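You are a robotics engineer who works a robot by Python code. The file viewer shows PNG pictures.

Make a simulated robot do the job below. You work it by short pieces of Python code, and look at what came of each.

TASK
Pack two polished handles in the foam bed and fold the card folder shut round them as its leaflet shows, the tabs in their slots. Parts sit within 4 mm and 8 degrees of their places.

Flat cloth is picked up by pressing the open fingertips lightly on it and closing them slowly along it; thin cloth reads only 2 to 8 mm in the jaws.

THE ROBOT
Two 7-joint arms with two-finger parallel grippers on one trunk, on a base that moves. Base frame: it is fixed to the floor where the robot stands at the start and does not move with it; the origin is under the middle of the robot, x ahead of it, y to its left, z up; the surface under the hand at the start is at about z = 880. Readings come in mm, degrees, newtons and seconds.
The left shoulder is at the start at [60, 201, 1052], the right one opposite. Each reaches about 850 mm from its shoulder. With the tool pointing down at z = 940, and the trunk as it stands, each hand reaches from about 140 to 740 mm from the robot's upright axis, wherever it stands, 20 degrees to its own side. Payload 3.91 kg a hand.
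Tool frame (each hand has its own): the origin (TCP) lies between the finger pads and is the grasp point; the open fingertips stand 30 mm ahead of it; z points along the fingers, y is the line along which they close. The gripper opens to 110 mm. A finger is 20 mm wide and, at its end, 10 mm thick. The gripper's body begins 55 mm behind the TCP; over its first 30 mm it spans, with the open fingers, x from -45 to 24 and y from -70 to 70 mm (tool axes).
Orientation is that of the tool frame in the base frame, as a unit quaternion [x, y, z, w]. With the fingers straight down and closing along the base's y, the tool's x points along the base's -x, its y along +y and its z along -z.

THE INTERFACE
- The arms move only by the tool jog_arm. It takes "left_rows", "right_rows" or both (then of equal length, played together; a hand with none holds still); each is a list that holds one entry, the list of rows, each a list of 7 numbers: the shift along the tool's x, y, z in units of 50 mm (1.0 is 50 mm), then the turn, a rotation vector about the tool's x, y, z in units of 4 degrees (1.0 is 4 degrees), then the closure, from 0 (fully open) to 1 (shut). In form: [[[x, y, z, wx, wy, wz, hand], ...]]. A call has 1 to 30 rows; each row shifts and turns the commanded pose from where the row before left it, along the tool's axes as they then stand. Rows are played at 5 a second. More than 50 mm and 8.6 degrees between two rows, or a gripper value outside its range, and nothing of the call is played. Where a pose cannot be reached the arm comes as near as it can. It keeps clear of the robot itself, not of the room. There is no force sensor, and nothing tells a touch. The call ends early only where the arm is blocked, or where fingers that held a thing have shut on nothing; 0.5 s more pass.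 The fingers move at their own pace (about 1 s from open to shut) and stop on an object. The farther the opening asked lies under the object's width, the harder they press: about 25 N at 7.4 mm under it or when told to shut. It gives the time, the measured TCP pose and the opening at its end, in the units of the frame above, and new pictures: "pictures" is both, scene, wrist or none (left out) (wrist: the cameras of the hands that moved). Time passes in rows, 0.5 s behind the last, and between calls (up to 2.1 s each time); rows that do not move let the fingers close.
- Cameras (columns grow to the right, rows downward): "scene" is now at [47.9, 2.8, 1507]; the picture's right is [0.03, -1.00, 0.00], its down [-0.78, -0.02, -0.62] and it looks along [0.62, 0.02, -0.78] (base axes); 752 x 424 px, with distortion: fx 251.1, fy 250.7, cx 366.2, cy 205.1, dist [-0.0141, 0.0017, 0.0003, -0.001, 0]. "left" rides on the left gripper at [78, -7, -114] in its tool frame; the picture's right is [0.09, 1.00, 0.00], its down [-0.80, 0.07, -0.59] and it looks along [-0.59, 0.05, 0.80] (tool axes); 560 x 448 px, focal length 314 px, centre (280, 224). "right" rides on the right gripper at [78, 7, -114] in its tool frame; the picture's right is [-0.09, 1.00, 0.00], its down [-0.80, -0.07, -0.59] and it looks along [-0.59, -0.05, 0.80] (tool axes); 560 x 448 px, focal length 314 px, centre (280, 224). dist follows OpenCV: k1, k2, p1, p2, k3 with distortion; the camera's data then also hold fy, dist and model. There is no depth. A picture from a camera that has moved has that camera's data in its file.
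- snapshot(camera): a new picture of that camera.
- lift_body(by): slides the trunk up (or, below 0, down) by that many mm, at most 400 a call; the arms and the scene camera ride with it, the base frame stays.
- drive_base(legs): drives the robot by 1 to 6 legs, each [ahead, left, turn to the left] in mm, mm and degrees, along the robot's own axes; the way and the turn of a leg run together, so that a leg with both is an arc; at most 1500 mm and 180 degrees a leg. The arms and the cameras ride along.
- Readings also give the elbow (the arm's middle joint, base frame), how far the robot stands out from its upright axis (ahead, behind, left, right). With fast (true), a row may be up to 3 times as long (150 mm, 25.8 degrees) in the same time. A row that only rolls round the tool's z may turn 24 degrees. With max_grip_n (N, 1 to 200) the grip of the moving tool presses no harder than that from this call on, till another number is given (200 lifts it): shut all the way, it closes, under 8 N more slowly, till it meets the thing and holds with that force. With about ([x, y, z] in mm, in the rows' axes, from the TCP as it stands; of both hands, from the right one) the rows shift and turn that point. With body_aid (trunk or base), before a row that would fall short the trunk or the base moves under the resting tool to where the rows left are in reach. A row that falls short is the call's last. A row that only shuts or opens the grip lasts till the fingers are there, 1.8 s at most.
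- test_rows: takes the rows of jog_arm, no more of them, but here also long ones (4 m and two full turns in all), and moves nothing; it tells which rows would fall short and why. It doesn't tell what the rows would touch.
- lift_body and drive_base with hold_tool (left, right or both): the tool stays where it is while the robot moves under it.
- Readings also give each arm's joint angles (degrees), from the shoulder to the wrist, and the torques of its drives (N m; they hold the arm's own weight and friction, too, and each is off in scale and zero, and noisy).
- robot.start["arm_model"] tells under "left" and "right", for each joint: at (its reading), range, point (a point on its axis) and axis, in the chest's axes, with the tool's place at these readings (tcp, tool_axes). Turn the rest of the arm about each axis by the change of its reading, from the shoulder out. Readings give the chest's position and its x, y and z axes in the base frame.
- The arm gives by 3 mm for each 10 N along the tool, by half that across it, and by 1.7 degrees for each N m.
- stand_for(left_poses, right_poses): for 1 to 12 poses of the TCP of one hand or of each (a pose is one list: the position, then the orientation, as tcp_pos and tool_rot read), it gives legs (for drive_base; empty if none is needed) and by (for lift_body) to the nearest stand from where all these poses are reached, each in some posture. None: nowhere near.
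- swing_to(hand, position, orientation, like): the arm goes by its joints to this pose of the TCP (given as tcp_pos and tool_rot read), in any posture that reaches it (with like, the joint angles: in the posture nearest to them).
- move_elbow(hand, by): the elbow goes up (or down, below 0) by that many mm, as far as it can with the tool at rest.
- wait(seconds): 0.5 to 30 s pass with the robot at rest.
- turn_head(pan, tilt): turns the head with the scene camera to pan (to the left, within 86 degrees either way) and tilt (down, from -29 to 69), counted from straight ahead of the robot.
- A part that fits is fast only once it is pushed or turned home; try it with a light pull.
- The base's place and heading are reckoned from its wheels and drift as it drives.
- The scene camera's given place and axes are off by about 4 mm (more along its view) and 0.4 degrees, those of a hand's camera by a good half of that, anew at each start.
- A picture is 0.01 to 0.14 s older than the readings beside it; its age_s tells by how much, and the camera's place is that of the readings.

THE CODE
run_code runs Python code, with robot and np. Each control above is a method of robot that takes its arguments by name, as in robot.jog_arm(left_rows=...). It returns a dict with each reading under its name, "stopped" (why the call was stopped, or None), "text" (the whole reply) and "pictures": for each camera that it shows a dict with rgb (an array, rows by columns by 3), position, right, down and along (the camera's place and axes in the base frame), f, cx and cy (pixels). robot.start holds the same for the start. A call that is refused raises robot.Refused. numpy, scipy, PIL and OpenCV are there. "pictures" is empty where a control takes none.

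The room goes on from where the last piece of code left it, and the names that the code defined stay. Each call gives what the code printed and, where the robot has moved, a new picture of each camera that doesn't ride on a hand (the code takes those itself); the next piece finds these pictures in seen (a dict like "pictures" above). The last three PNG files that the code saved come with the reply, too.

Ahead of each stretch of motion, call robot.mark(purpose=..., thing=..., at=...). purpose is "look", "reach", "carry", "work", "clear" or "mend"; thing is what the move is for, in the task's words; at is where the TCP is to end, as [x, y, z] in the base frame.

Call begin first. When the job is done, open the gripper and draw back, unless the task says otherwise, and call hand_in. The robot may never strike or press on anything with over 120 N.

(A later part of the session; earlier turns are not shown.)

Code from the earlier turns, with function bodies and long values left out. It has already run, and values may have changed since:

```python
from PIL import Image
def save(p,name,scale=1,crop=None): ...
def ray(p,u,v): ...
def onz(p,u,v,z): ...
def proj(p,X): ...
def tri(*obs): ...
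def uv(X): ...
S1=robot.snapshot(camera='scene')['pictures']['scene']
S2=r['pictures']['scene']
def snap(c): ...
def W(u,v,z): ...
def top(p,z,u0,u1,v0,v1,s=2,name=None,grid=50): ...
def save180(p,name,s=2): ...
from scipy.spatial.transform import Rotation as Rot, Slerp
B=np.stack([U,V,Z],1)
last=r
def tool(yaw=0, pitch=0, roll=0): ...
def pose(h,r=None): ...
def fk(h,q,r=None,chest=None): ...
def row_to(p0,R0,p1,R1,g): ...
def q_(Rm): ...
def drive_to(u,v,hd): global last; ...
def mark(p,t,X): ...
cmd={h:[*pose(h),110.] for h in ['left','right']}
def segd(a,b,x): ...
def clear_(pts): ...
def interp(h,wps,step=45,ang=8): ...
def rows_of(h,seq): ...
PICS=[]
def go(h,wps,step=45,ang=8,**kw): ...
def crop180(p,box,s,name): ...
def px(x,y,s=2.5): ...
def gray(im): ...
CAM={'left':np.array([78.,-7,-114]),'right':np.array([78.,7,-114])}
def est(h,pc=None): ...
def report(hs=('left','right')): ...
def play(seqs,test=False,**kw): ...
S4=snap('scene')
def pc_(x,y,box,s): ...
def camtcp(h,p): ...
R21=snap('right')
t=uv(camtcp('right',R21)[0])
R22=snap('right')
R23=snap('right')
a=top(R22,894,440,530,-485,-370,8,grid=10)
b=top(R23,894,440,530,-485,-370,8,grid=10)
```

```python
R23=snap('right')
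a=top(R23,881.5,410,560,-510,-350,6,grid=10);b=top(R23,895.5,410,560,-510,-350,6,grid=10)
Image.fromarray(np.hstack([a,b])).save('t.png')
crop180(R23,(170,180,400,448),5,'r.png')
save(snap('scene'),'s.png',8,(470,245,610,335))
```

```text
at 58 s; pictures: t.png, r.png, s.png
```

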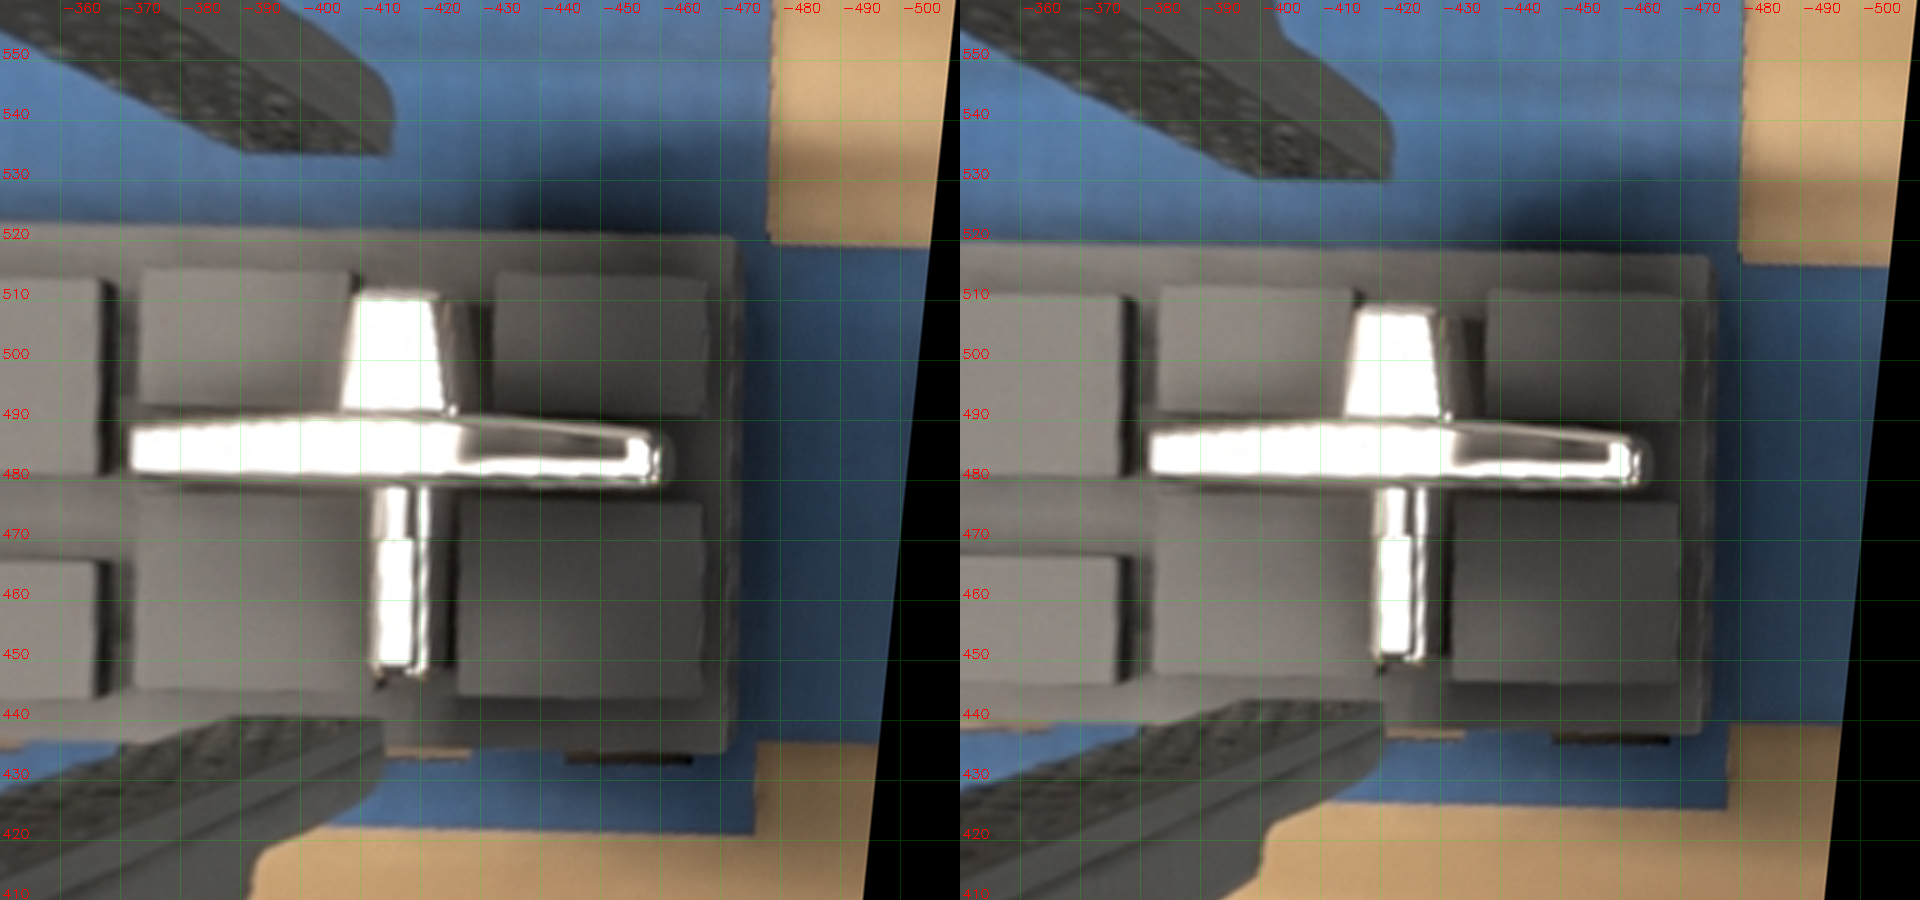

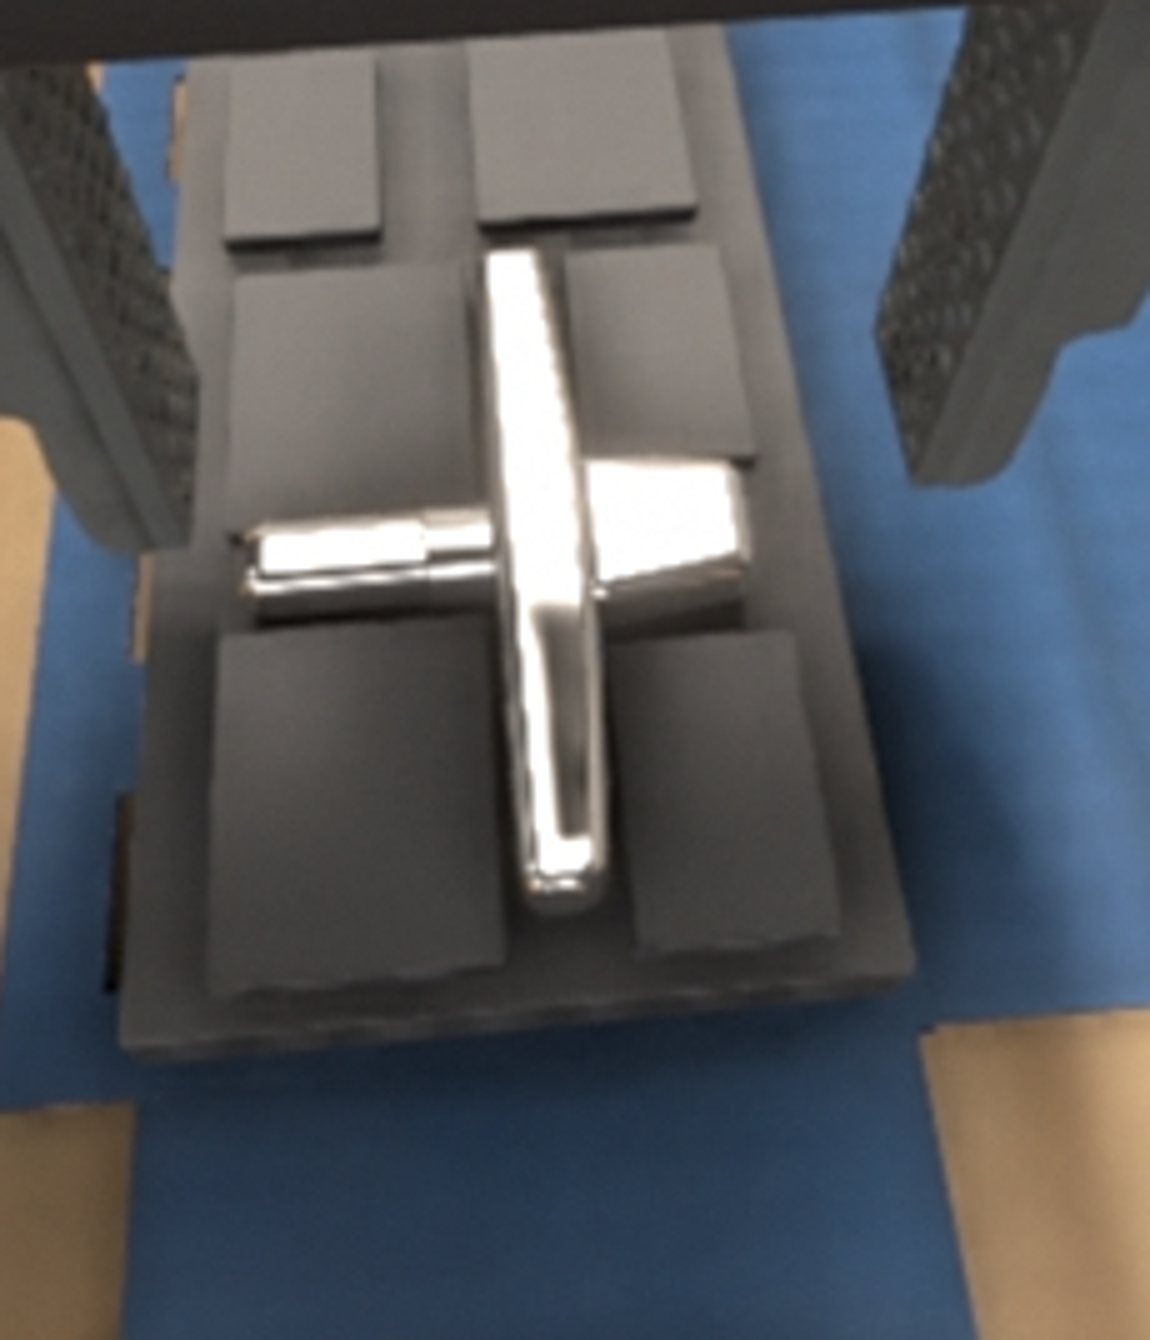

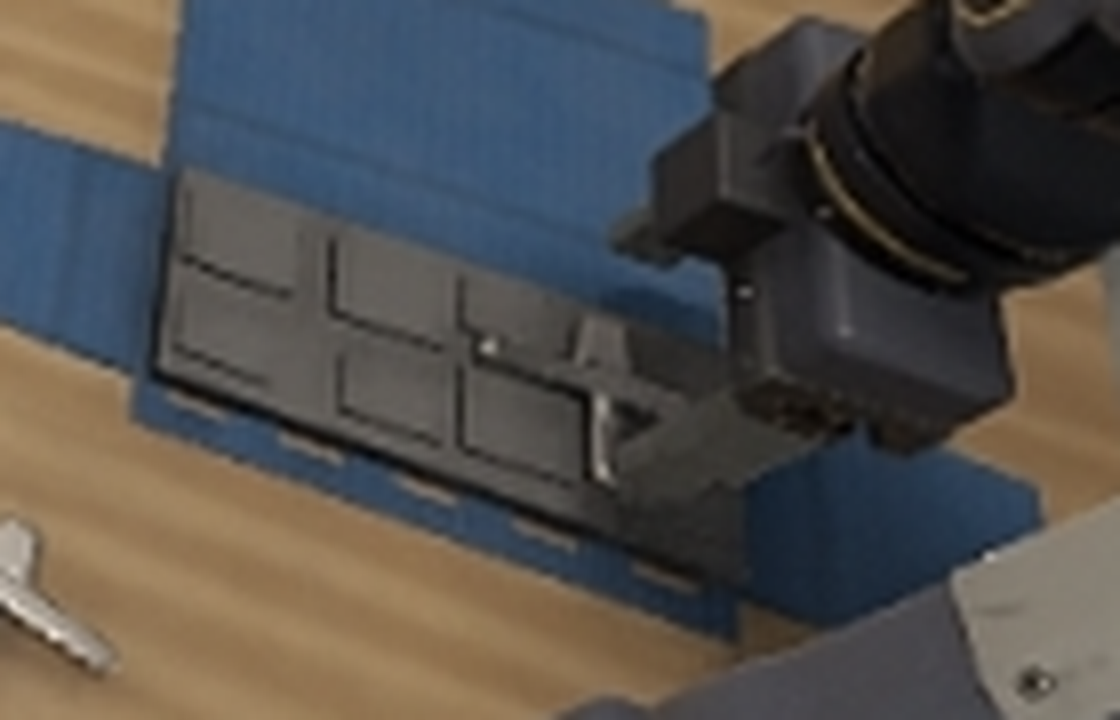

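```python
pb=PICS[6]['right'];save180(pb,'r.png',2.5)
pa=PICS[5]['right']
c=np.array([56,-69.3,0]);Rb=Rot.from_euler('z',30.5,degrees=True).as_matrix()
for z in (0,150,300):
    print(z,[Rb.T@(onz(pa,*px(*a,2),z)-c) for a in ((150,690),(175,735),(220,748),(280,738),(272,772),(230,441))])
print(uv(onz(S4,315,322,0)),uv(onz(S1,453,326,0)))
im=np.clip(S1['rgb'].astype(float)*2.5,0,255).astype('uint8');im2=np.clip(S2['rgb'].astype(float)*2.5,0,255).astype('uint8')
Image.fromarray(np.vstack([im[260:350,380:600],im2[290:380,340:560]])).resize((1320,1080),Image.BICUBIC).save('s.png')
```

```text
0 [array([-341.5,    9.6,    0. ]), array([-312. ,  -77.2,    0. ]), array([-252.6, -125.1,    0. ]), array([-168.6, -149.3,    0. ]), array([-187.8, -191.4,    0. ]), array([-156.9,  468.2,    0. ])]
150 [array([-273.3,  -68.5,  150. ]), array([-248.2, -142.6,  150. ]), array([-197.5, -183.5,  150. ]), array([-125.8, -204.1,  150. ]), array([-142.2, -240.1,  150. ]), array([-115.8,  322.9,  150. ])]
300 [array([-205.2, -146.7,  300. ]), array([-184.4, -208.1,  300. ]), array([-142.4, -241.9,  300. ]), array([ -83., -259.,  300.]), array([ -96.6, -288.8,  300. ]), array([-74.7, 177.6, 300. ])]
[324.4 366.2   0. ] [ 320.5 -566.8    0. ]
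at 58 s; pictures: r.png, s.png
```

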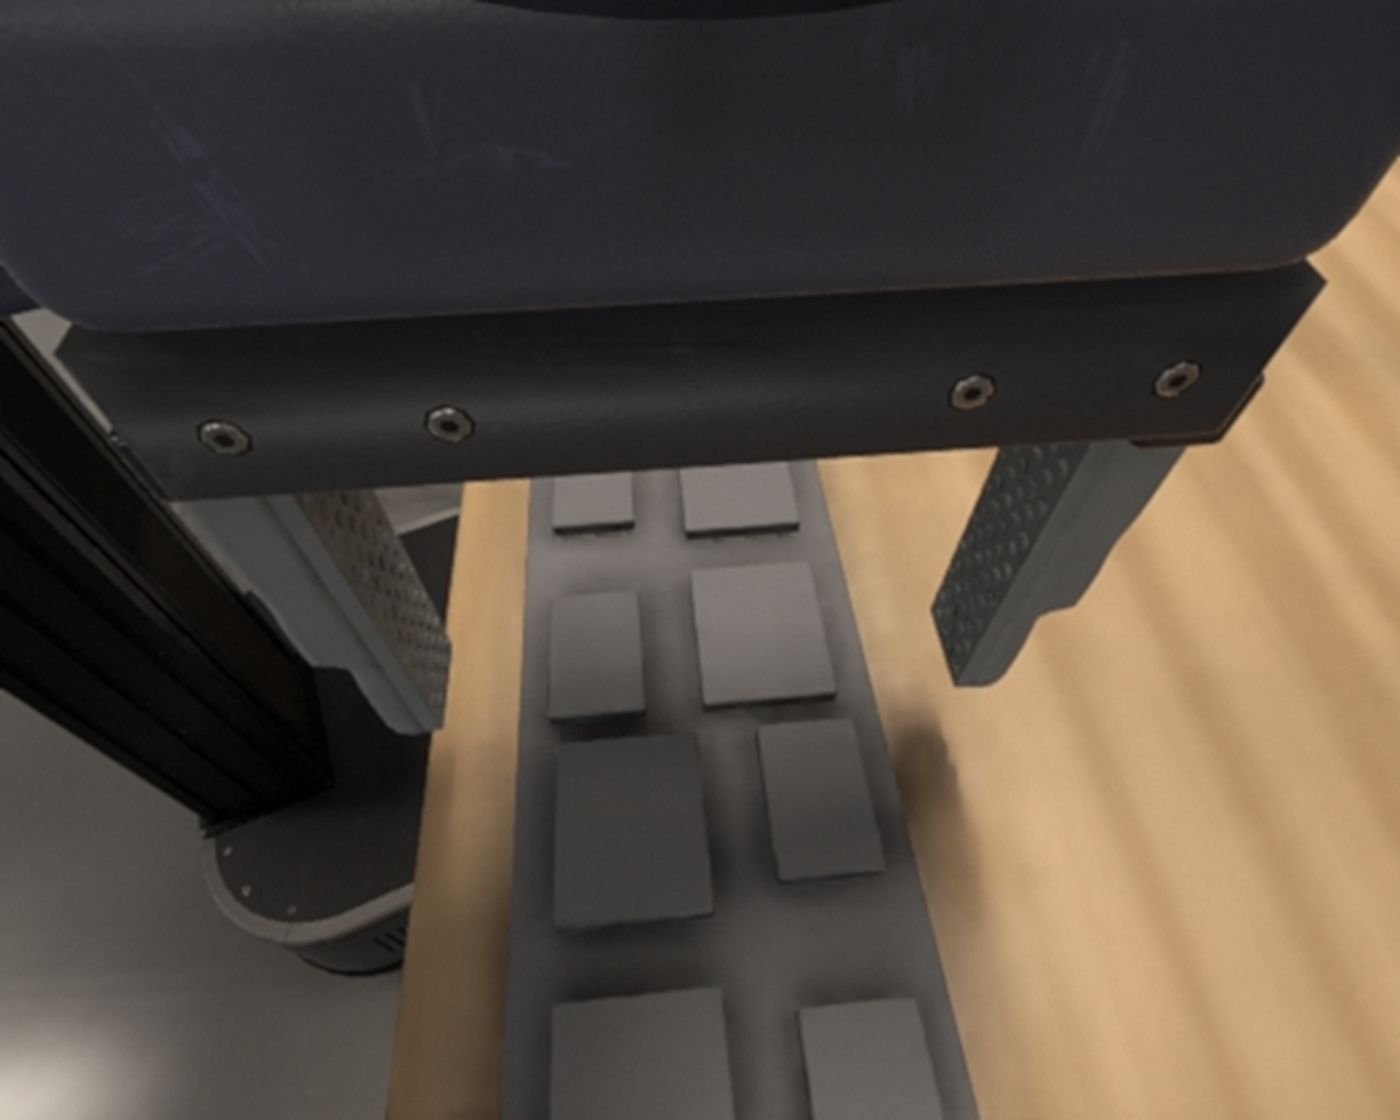

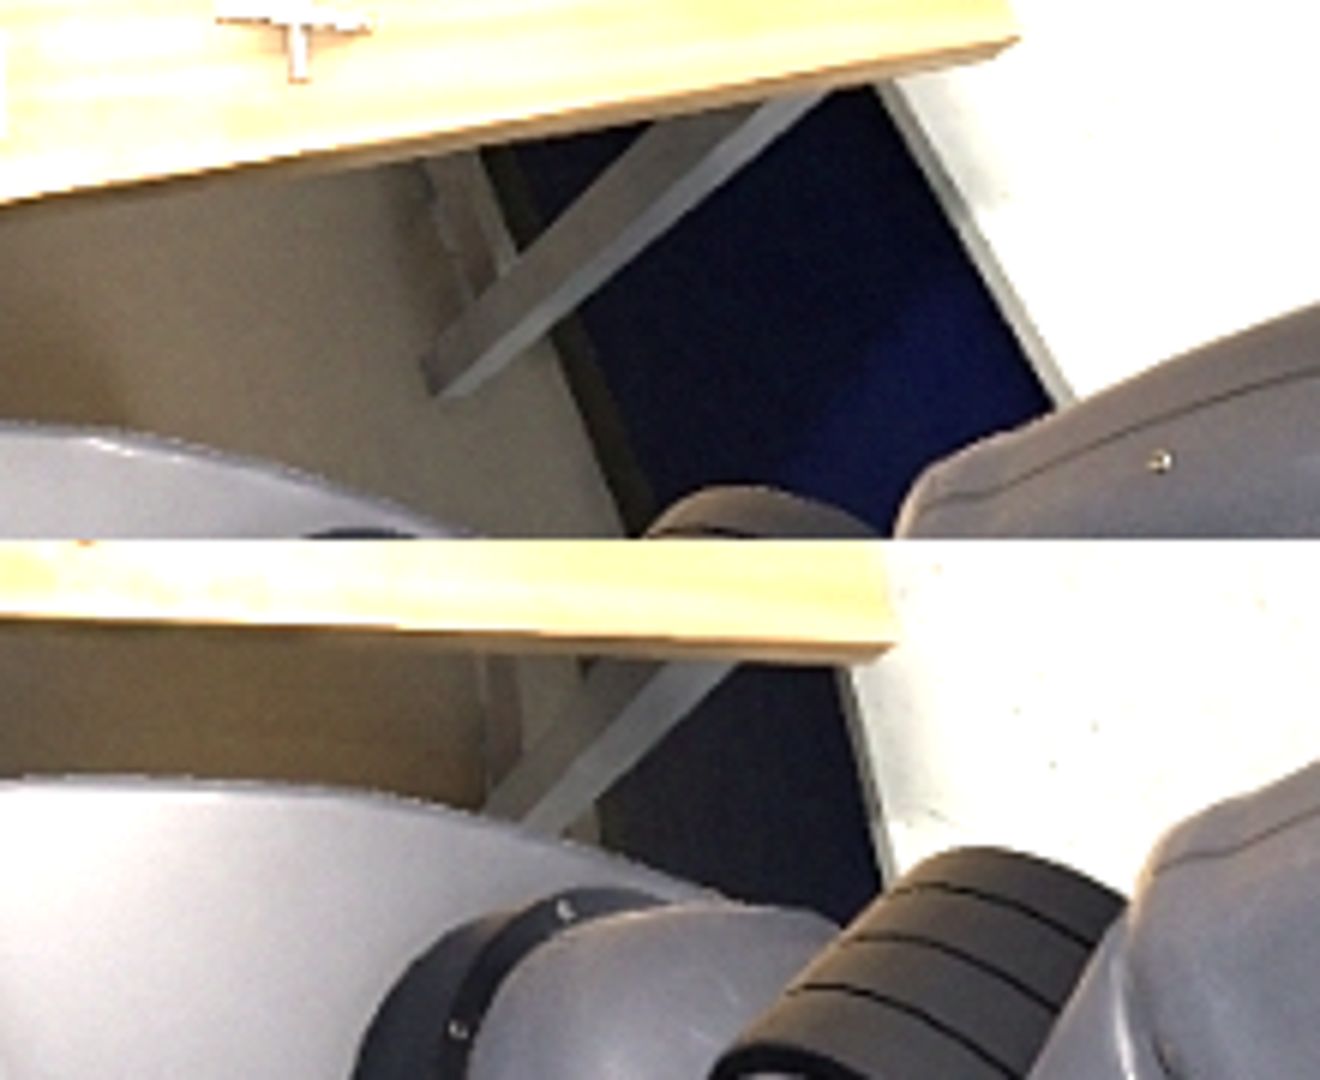

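```python
mark('reach','card folder',W(477,-543,955))
go('right',[(W(477,-543,955),tool(88.8),98,32)])
R24=snap('right')
mark('reach','polished handle',W(346,-243,914))
def drive_to(u,v,hd,**kw):
    global last
    c=np.array(last['chest position']);h0=last['robot x, y, heading'][2]
    d=W(u,v,0)[:2]-c[:2];dt=hd+10.5-h0
    a=np.radians(h0+dt/2);k=np.sinc(np.radians(dt)/2/np.pi)
    leg=[(d[0]*np.cos(a)+d[1]*np.sin(a))/k,(-d[0]*np.sin(a)+d[1]*np.cos(a))/k,dt]
    last=robot.drive_base(legs=[[float(x) for x in leg]],**kw);print(leg,last['stopped'],last['time'],uv(np.array(last['chest position'])),last['robot x, y, heading'])
    return last
r=drive_to(40,-345,0,hold_tool='right')
print(r['text']);report(['right'])
cmd['left'][:2]=pose('left')
```

```text
t 59.1 chest [  42.3  -75.7 1142.1] pic 25
right uvz [ 477.2 -542.5  955.8] err [0.2 0.5 0.8] fkerr [-0.1 -0.3  2.5] rot [ 0.3  0.2 -0.1] w 97.7 clr [290, 418, 456] elb [ 299.  -430.9 1391.7]
   q [63.4, 23.5, 1.7, 96.8, -14.5, 43.1, -121.4] tq [-2.47, -16.09, 0.54, -3.74, -0.13, -0.12, 0.12]
[np.float64(-49.299026229457375), np.float64(-266.17638726681355), -20.0] None 65.5 [  40.7 -356.6 1140.2] [106.1, -345.0, 10.7]
time: 65.5
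left_tcp_pos: [420.6, -29.3, 1267.1]
left_tool_rot: [-0.094, 0.996, 0.0, -0.001]
left_width: 110.1
left_joint angles: [-13.2, 0.4, -0.8, 91.2, -19.5, 92.7, 12.3]
left_joint torques: [-2.48, -5.34, 2.08, -5.58, -0.06, -0.02, -0.02]
left_elbow: [107.1, -20.7, 1460.3]
right_tcp_pos: [571.8, -457.6, 956.1]
right_tool_rot: [0.761, -0.648, 0.0, -0.002]
right_width: 97.7
right_joint angles: [2.4, 35.9, 4.8, 109.4, -36.0, 41.0, -58.1]
right_joint torques: [-4.47, -12.82, 1.76, -3.62, -0.11, -0.11, 0.12]
right_elbow: [413.2, -593.2, 1398.1]
trunk travel left (down, up): [-586.0, 4.0]
robot x, y, heading: [106.1, -345.0, 10.7]
stands out: [502.0, 287.0, 385.0, 370.0]
chest position: [105.0, -343.2, 1140.2]
chest axes: [[0.9827, 0.1853, -0.0015], [-0.1853, 0.9827, -0.0001], [0.0015, 0.0004, 1.0]]
head pan, tilt: [1.7, 51.5]
right uvz [ 478.8 -554.1  956.1] err [  1.8 -11.1   1.1] fkerr [ -0.5 -11.1   0.1] rot [ 0.1 -0.2 -0.1] w 97.7 clr [559, 466, 466] elb [ 298.7 -659.3 1394.6]
   q [2.4, 35.9, 4.8, 109.4, -36.0, 41.0, -58.1] tq [-4.47, -12.82, 1.76, -3.62, -0.11, -0.11, 0.12]
at 65 s; pictures: scene
```

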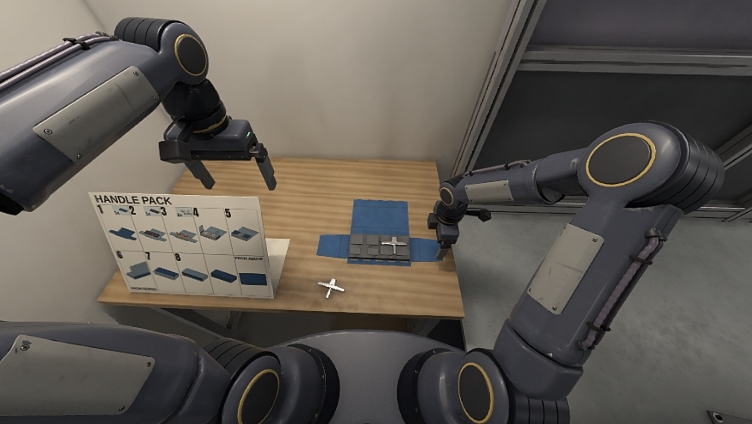

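```python
R25=snap('right');S5=snap('scene');L5=snap('left')
cmd['right'][0]=(pose('right')[0]+camtcp('right',R25)[0])/2
cmd['left'][0]=(pose('left')[0]+camtcp('left',L5)[0])/2
print(uv(cmd['right'][0]),uv(cmd['left'][0]),B.T@Rot.from_matrix(cmd['left'][1]@tool(0).T).as_rotvec(degrees=True),B.T@Rot.from_matrix(camtcp('left',L5)[1]@tool(0).T).as_rotvec(degrees=True))
a=top(R24,879,410,560,-610,-440,5,grid=10);b=top(R25,879,410,560,-610,-440,5,grid=10)
Image.fromarray(np.hstack([a,b])).save('t.png')
top(S5,885,270,720,-640,-40,2.5,'s.png',grid=20)
wpL=[(W(385,-225,1200),tool(25),100),(W(350,-243,1000),tool(70),85),(W(346,-243,938),tool(76),80,25)]
go('left',wpL+[(W(346,-243,913),tool(76),80),(W(360,-260,950),tool(60),0),(W(480,-335,950),tool(-91),0),(W(480,-335,928),tool(-91),0)],test=True)
```

```text
[ 479.1 -553.9  955.9] [ 408.5 -106.  1268. ] [0.  0.1 0.3] [-0.1 -0.1  0.2]
37 every row is in reach
at 65 s; pictures: scene, t.png, s.png
```

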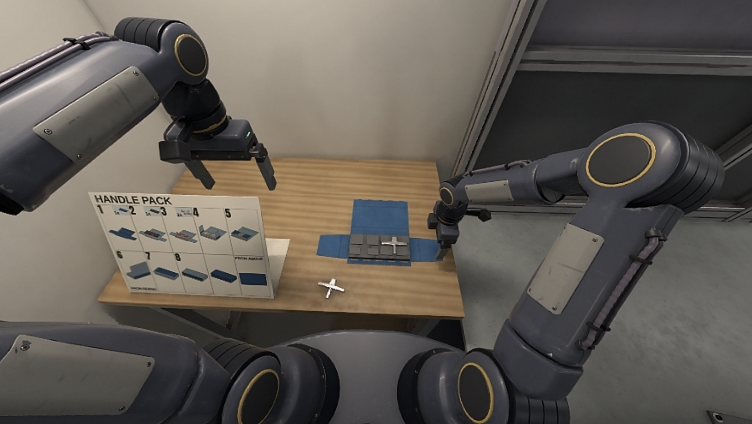

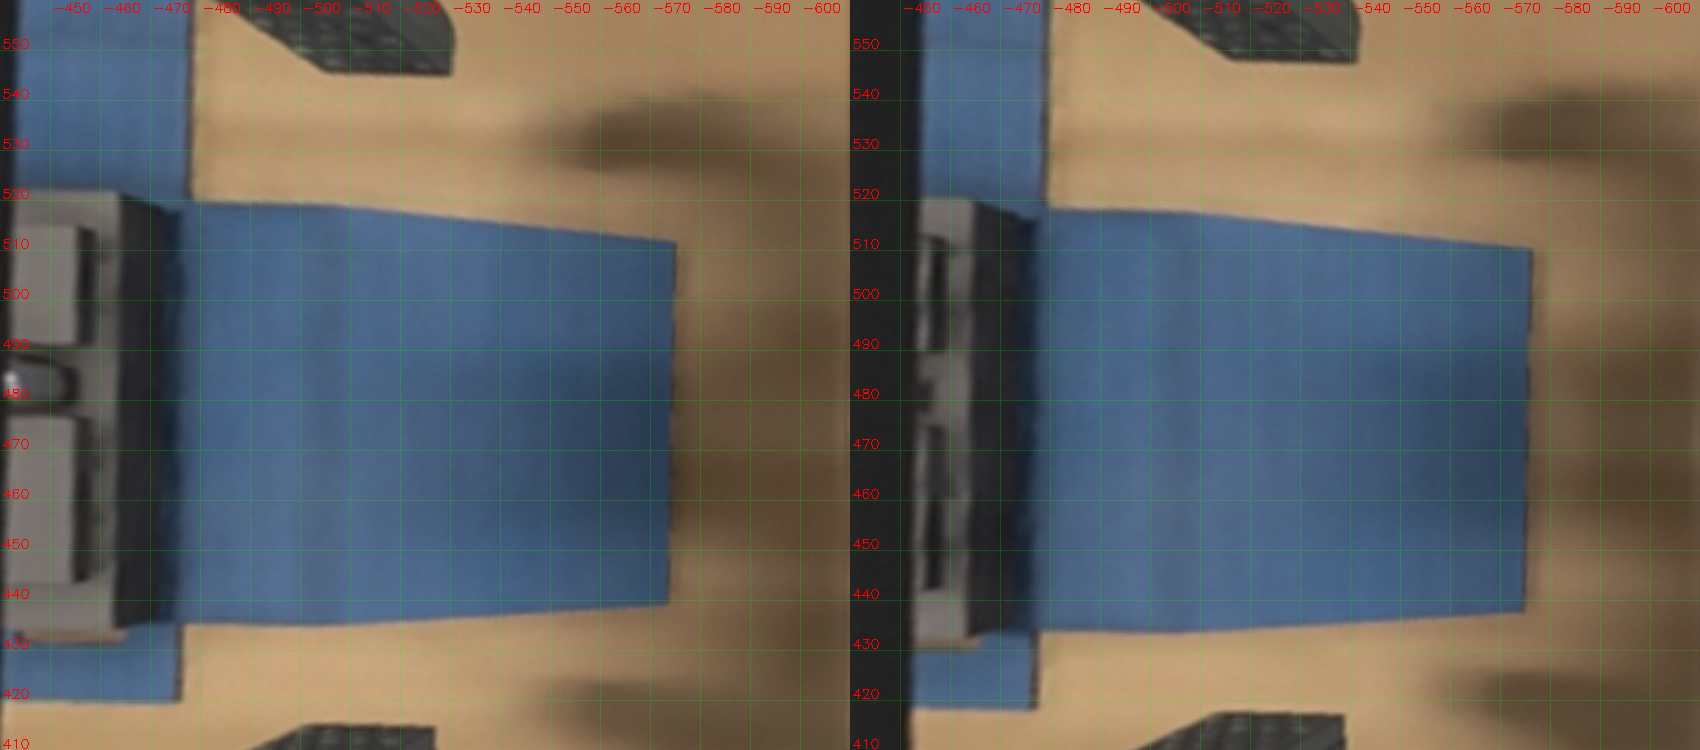

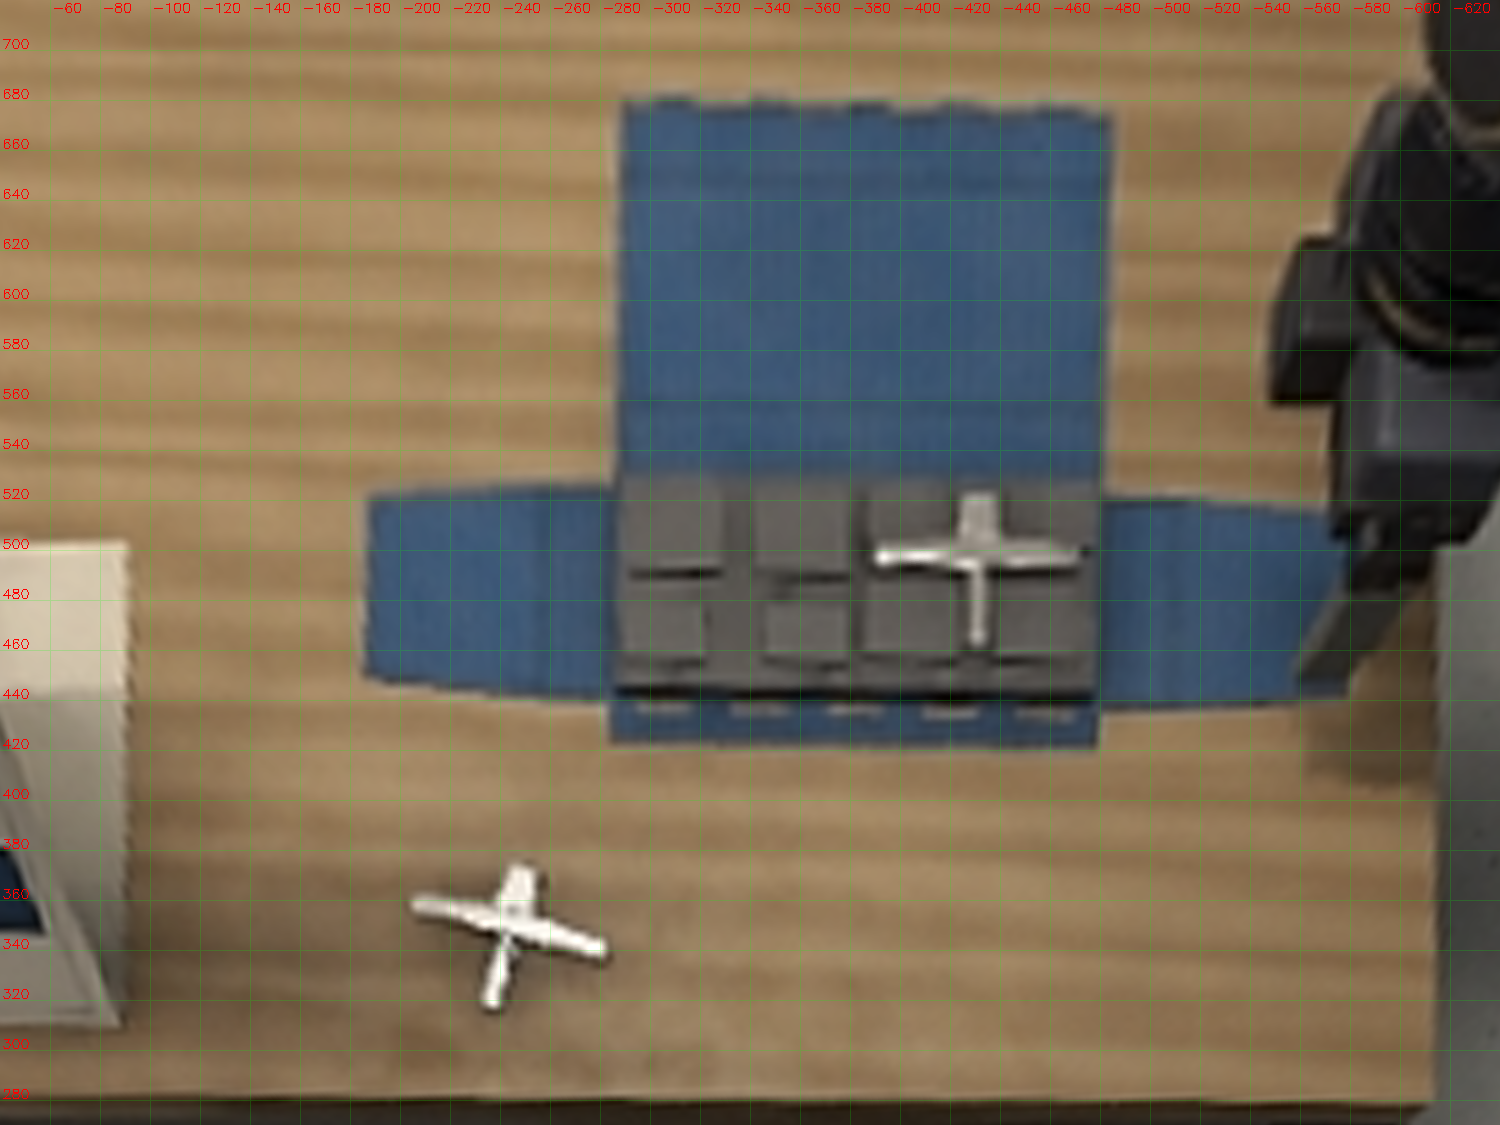

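```python
cmd['left'][1]=tool(0.2)
mark('reach','polished handle',W(342,-240.5,914))
wpL=[(W(385,-225,1200),tool(25),100),(W(346,-240,1000),tool(70),85),(W(342,-240.5,950),tool(75.5),80,25),(W(342,-240.5,936),None,80,14)]
go('left',wpL);
```

```text
t 69.6 chest [  41.  -357.  1140.2] pic 26
left uvz [ 341.8 -241.5  936.1] err [-0.2 -1.   0.1] fkerr [-1.6  0.3 -0.2] rot [ 0.2  0.4 -0.1] w 79.1 clr [295, 174, 150] elb [ 271.9 -149.1 1431. ]
   q [-28.5, 35.5, -11.3, 133.8, -35.6, 21.8, 128.5] tq [-4.0, -9.39, 0.82, -1.87, -0.12, -0.12, 0.0]
at 70 s; pictures: scene
```

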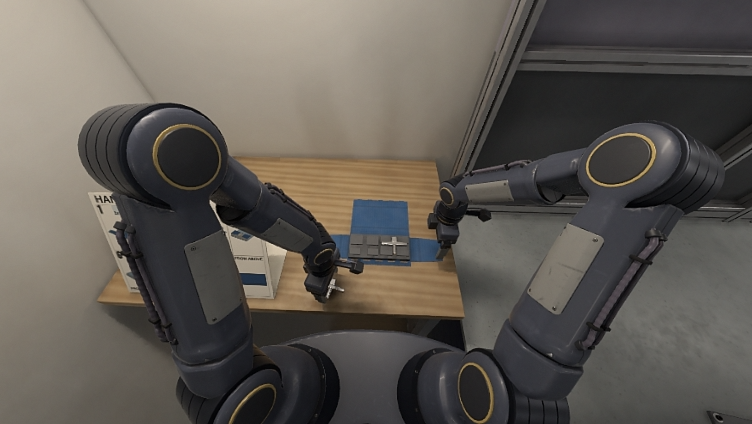

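```python
L6=snap('left');print(uv(camtcp('left',L6)[0]))
top(L6,889,280,400,-305,-175,8,'t.png',grid=10);
```

```text
[ 341.6 -241.1  936.3]
at 70 s; pictures: t.png
```

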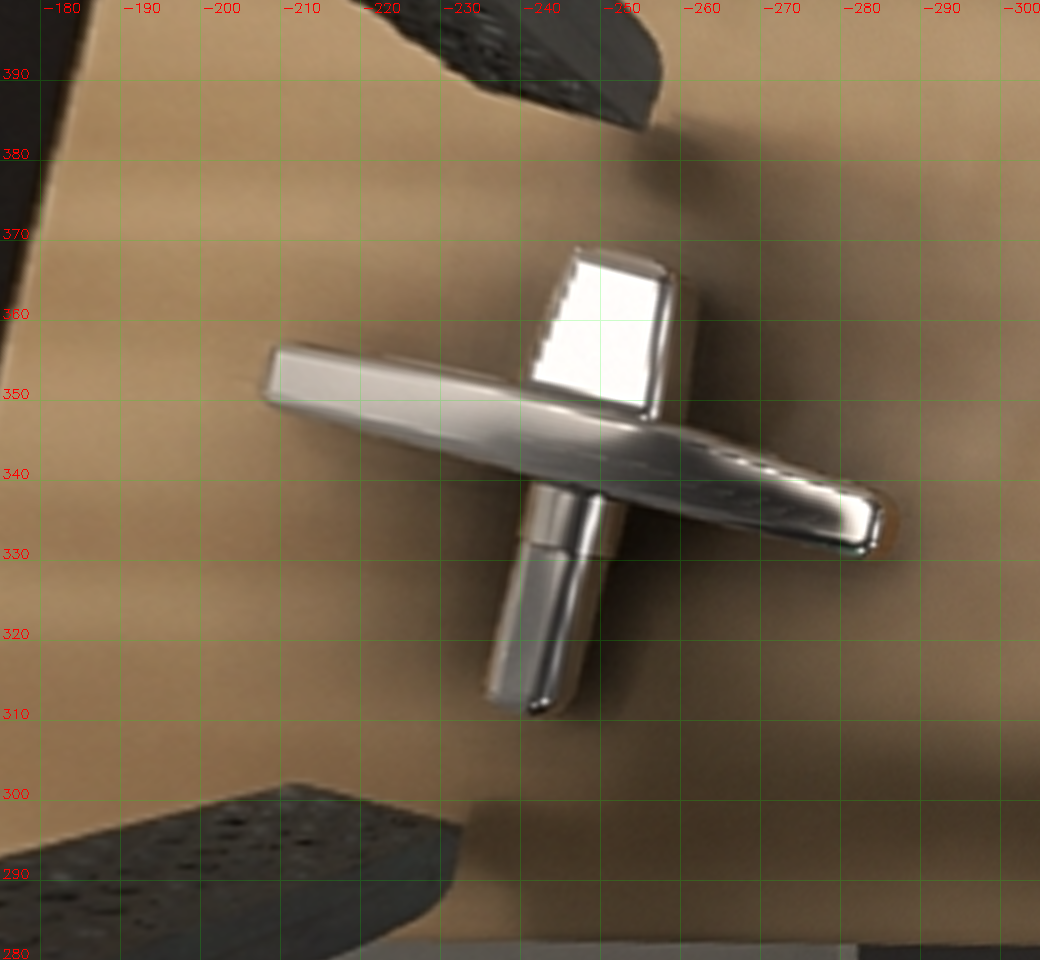

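```python
go('left',[(W(340.4,-243.5,914.3),tool(75.5),68,8),(None,None,0)],max_grip_n=15)
L7=snap('left')
mark('carry','polished handle',W(479.3,-334.5,929))
go('left',[(W(343,-246,936),None,0,11)])
if 54<last['left_width']<61:
    go('left',[(W(365,-262,950),tool(55),0),(W(474,-331,948),tool(-86),0),(W(479.3,-334.5,940),tool(-91.3),0),(W(479.3,-334.5,934),None,0,6)],ang=8.5)
```

```text
t 71.3 chest [  41.1 -357.1 1140.2] pic 27
left uvz [ 337.3 -243.3  914.5] err [-3.1  0.2  0.2] fkerr [-4.6  0.2 -0.1] rot [-0.   0.3 -0.1] w 59.5 clr [286, 174, 153] elb [ 289.3 -173.  1419.6]
   q [-30.6, 40.7, -14.4, 134.3, -37.2, 15.8, 131.0] tq [-4.35, -9.41, 0.85, -1.67, -0.01, 0.03, 0.02]
t 72.1 chest [  41.  -357.  1140.2] pic 28
left uvz [ 341.6 -244.   936.3] err [-1.4  2.   0.3] fkerr [-2.8  2.1  0.1] rot [-0.   0.3 -0.1] w 59.5 clr [295, 177, 154] elb [ 271.9 -151.1 1431.1]
   q [-29.0, 35.7, -11.2, 133.6, -34.7, 21.8, 128.2] tq [-3.17, -8.87, 1.02, -2.1, -0.03, -0.05, -0.06]
t 76.9 chest [  41.8 -358.2 1141.6] pic 29
left uvz [ 477.9 -336.   934.8] err [-1.4 -1.5  0.8] fkerr [-3.4 -1.7  1.4] rot [0. 0. 0.] w 59.5 clr [170, 137, 249] elb [ 381.5  -99.  1319.9]
   q [-1.5, 56.4, 31.3, 100.5, -58.5, 54.9, -22.8] tq [-6.44, -15.42, 4.35, -2.53, -0.14, -0.1, 0.04]
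at 77 s; pictures: scene
```

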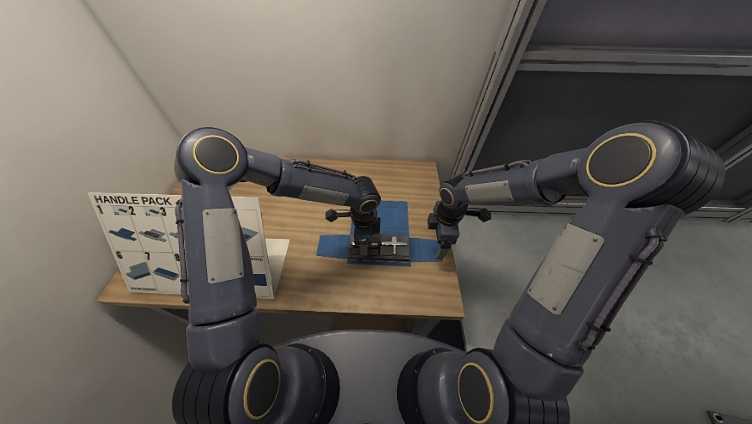

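```python
L8=snap('left');t=uv(camtcp('left',L8)[0]);print(t)
a=top(L8,t[2]-24,430,530,-395,-275,8,grid=10);b=top(L8,898,430,530,-395,-275,8,grid=10)
Image.fromarray(np.hstack([a,b])).save('t.png');save180(L8,'l.png',2)
```

```text
[ 478.6 -336.4  935.1]
at 77 s; pictures: t.png, l.png
```

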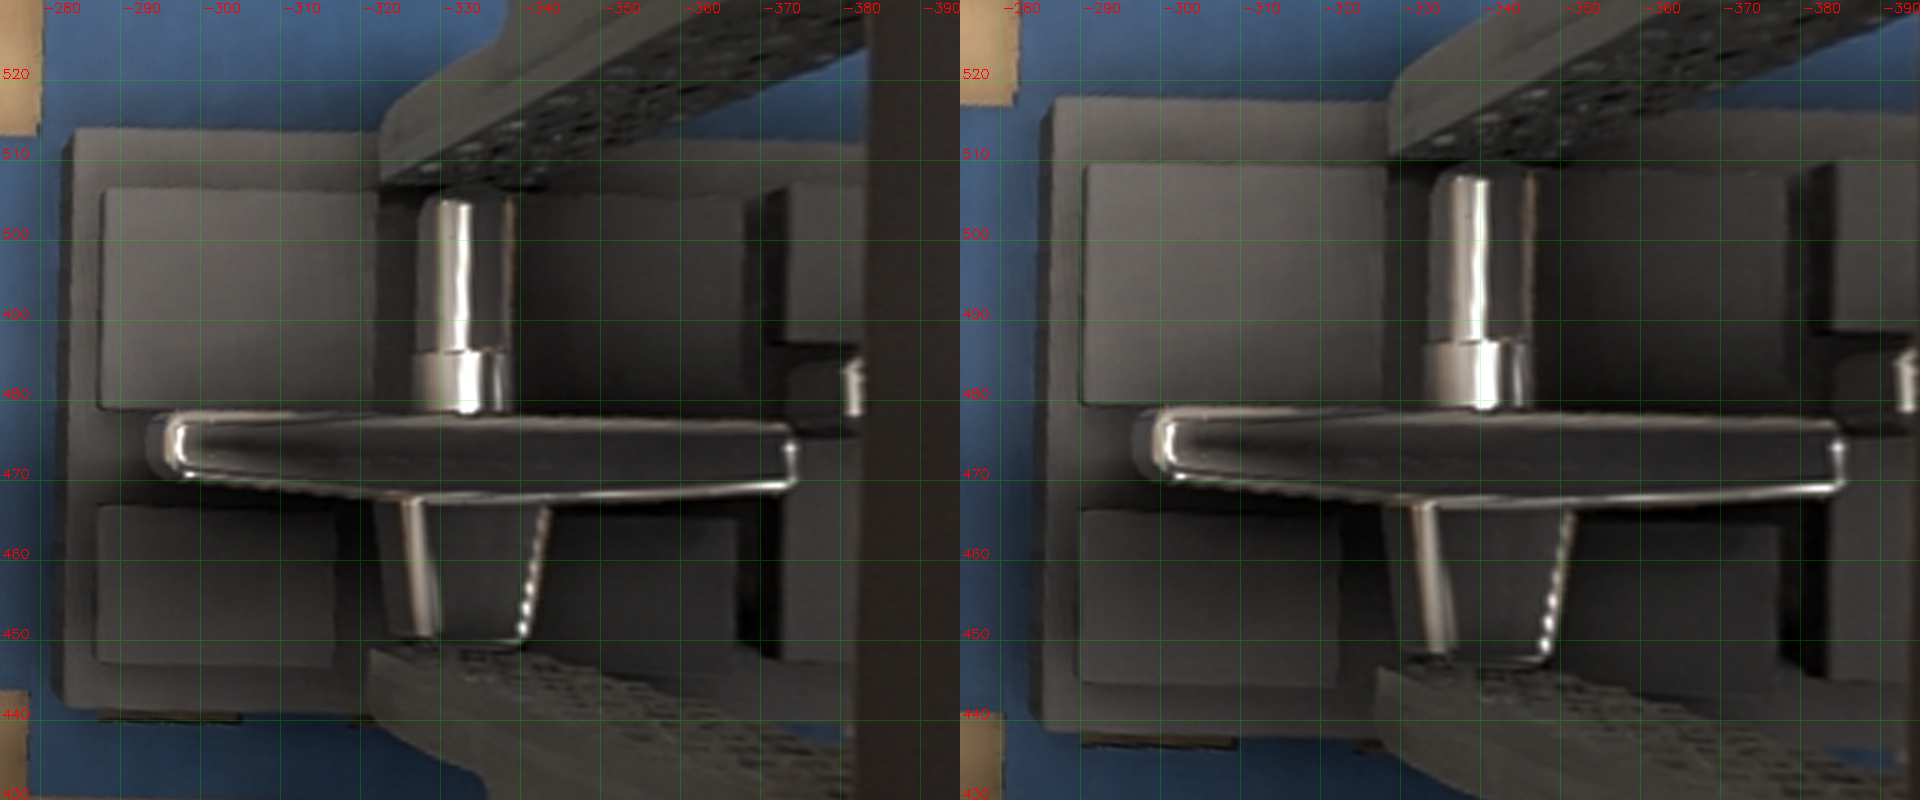

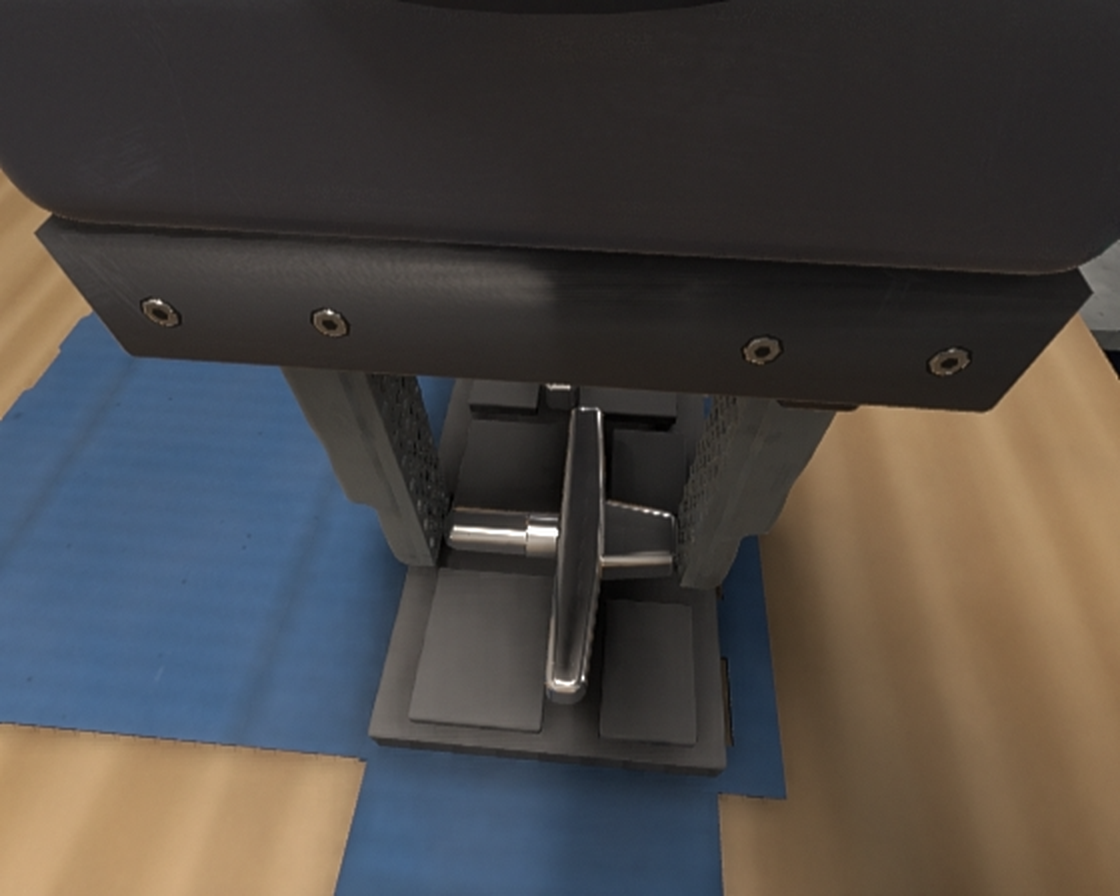

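```python
go('left',[(W(478.6,-334.2,928.7),None,0,3)])
L9=snap('left')
mark('clear','polished handle',W(478.6,-334,955))
go('left',[(W(478.6,-334.2,929.5),None,68,-2),(None,None,70,-2),(W(478.6,-334.2,952),None,74,12)])
L10=snap('left')
a=top(L9,895,430,530,-395,-275,8,grid=10);b=top(L10,895,430,530,-395,-275,8,grid=10)
Image.fromarray(np.hstack([a,b])).save('t.png');crop180(L10,(160,180,410,448),5,'l.png')
```

```text
t 77.6 chest [  41.9 -358.2 1141.6] pic 30
left uvz [ 477.2 -335.4  930.2] err [-1.4 -1.2  1.5] fkerr [-3.1 -1.2  1.9] rot [0. 0. 0.] w 59.5 clr [168, 135, 248] elb [ 382.9  -99.8 1318.1]
   q [-1.5, 56.8, 30.8, 100.7, -59.0, 54.2, -22.4] tq [-5.64, -15.02, 4.46, -2.93, -0.06, -0.02, -0.02]
t 80.1 chest [  41.7 -358.2 1141.6] pic 31
left uvz [ 477.2 -335.9  953.1] err [-1.4 -1.7  1.1] fkerr [-3.1 -1.9  1.5] rot [0.  0.2 0.1] w 74.6 clr [181, 146, 248] elb [ 374.3  -95.8 1329.6]
   q [-1.6, 54.3, 32.5, 100.4, -56.3, 56.8, -24.1] tq [-5.65, -14.48, 4.33, -2.82, -0.1, -0.03, -0.01]
at 80 s; pictures: scene, t.png, l.png
```

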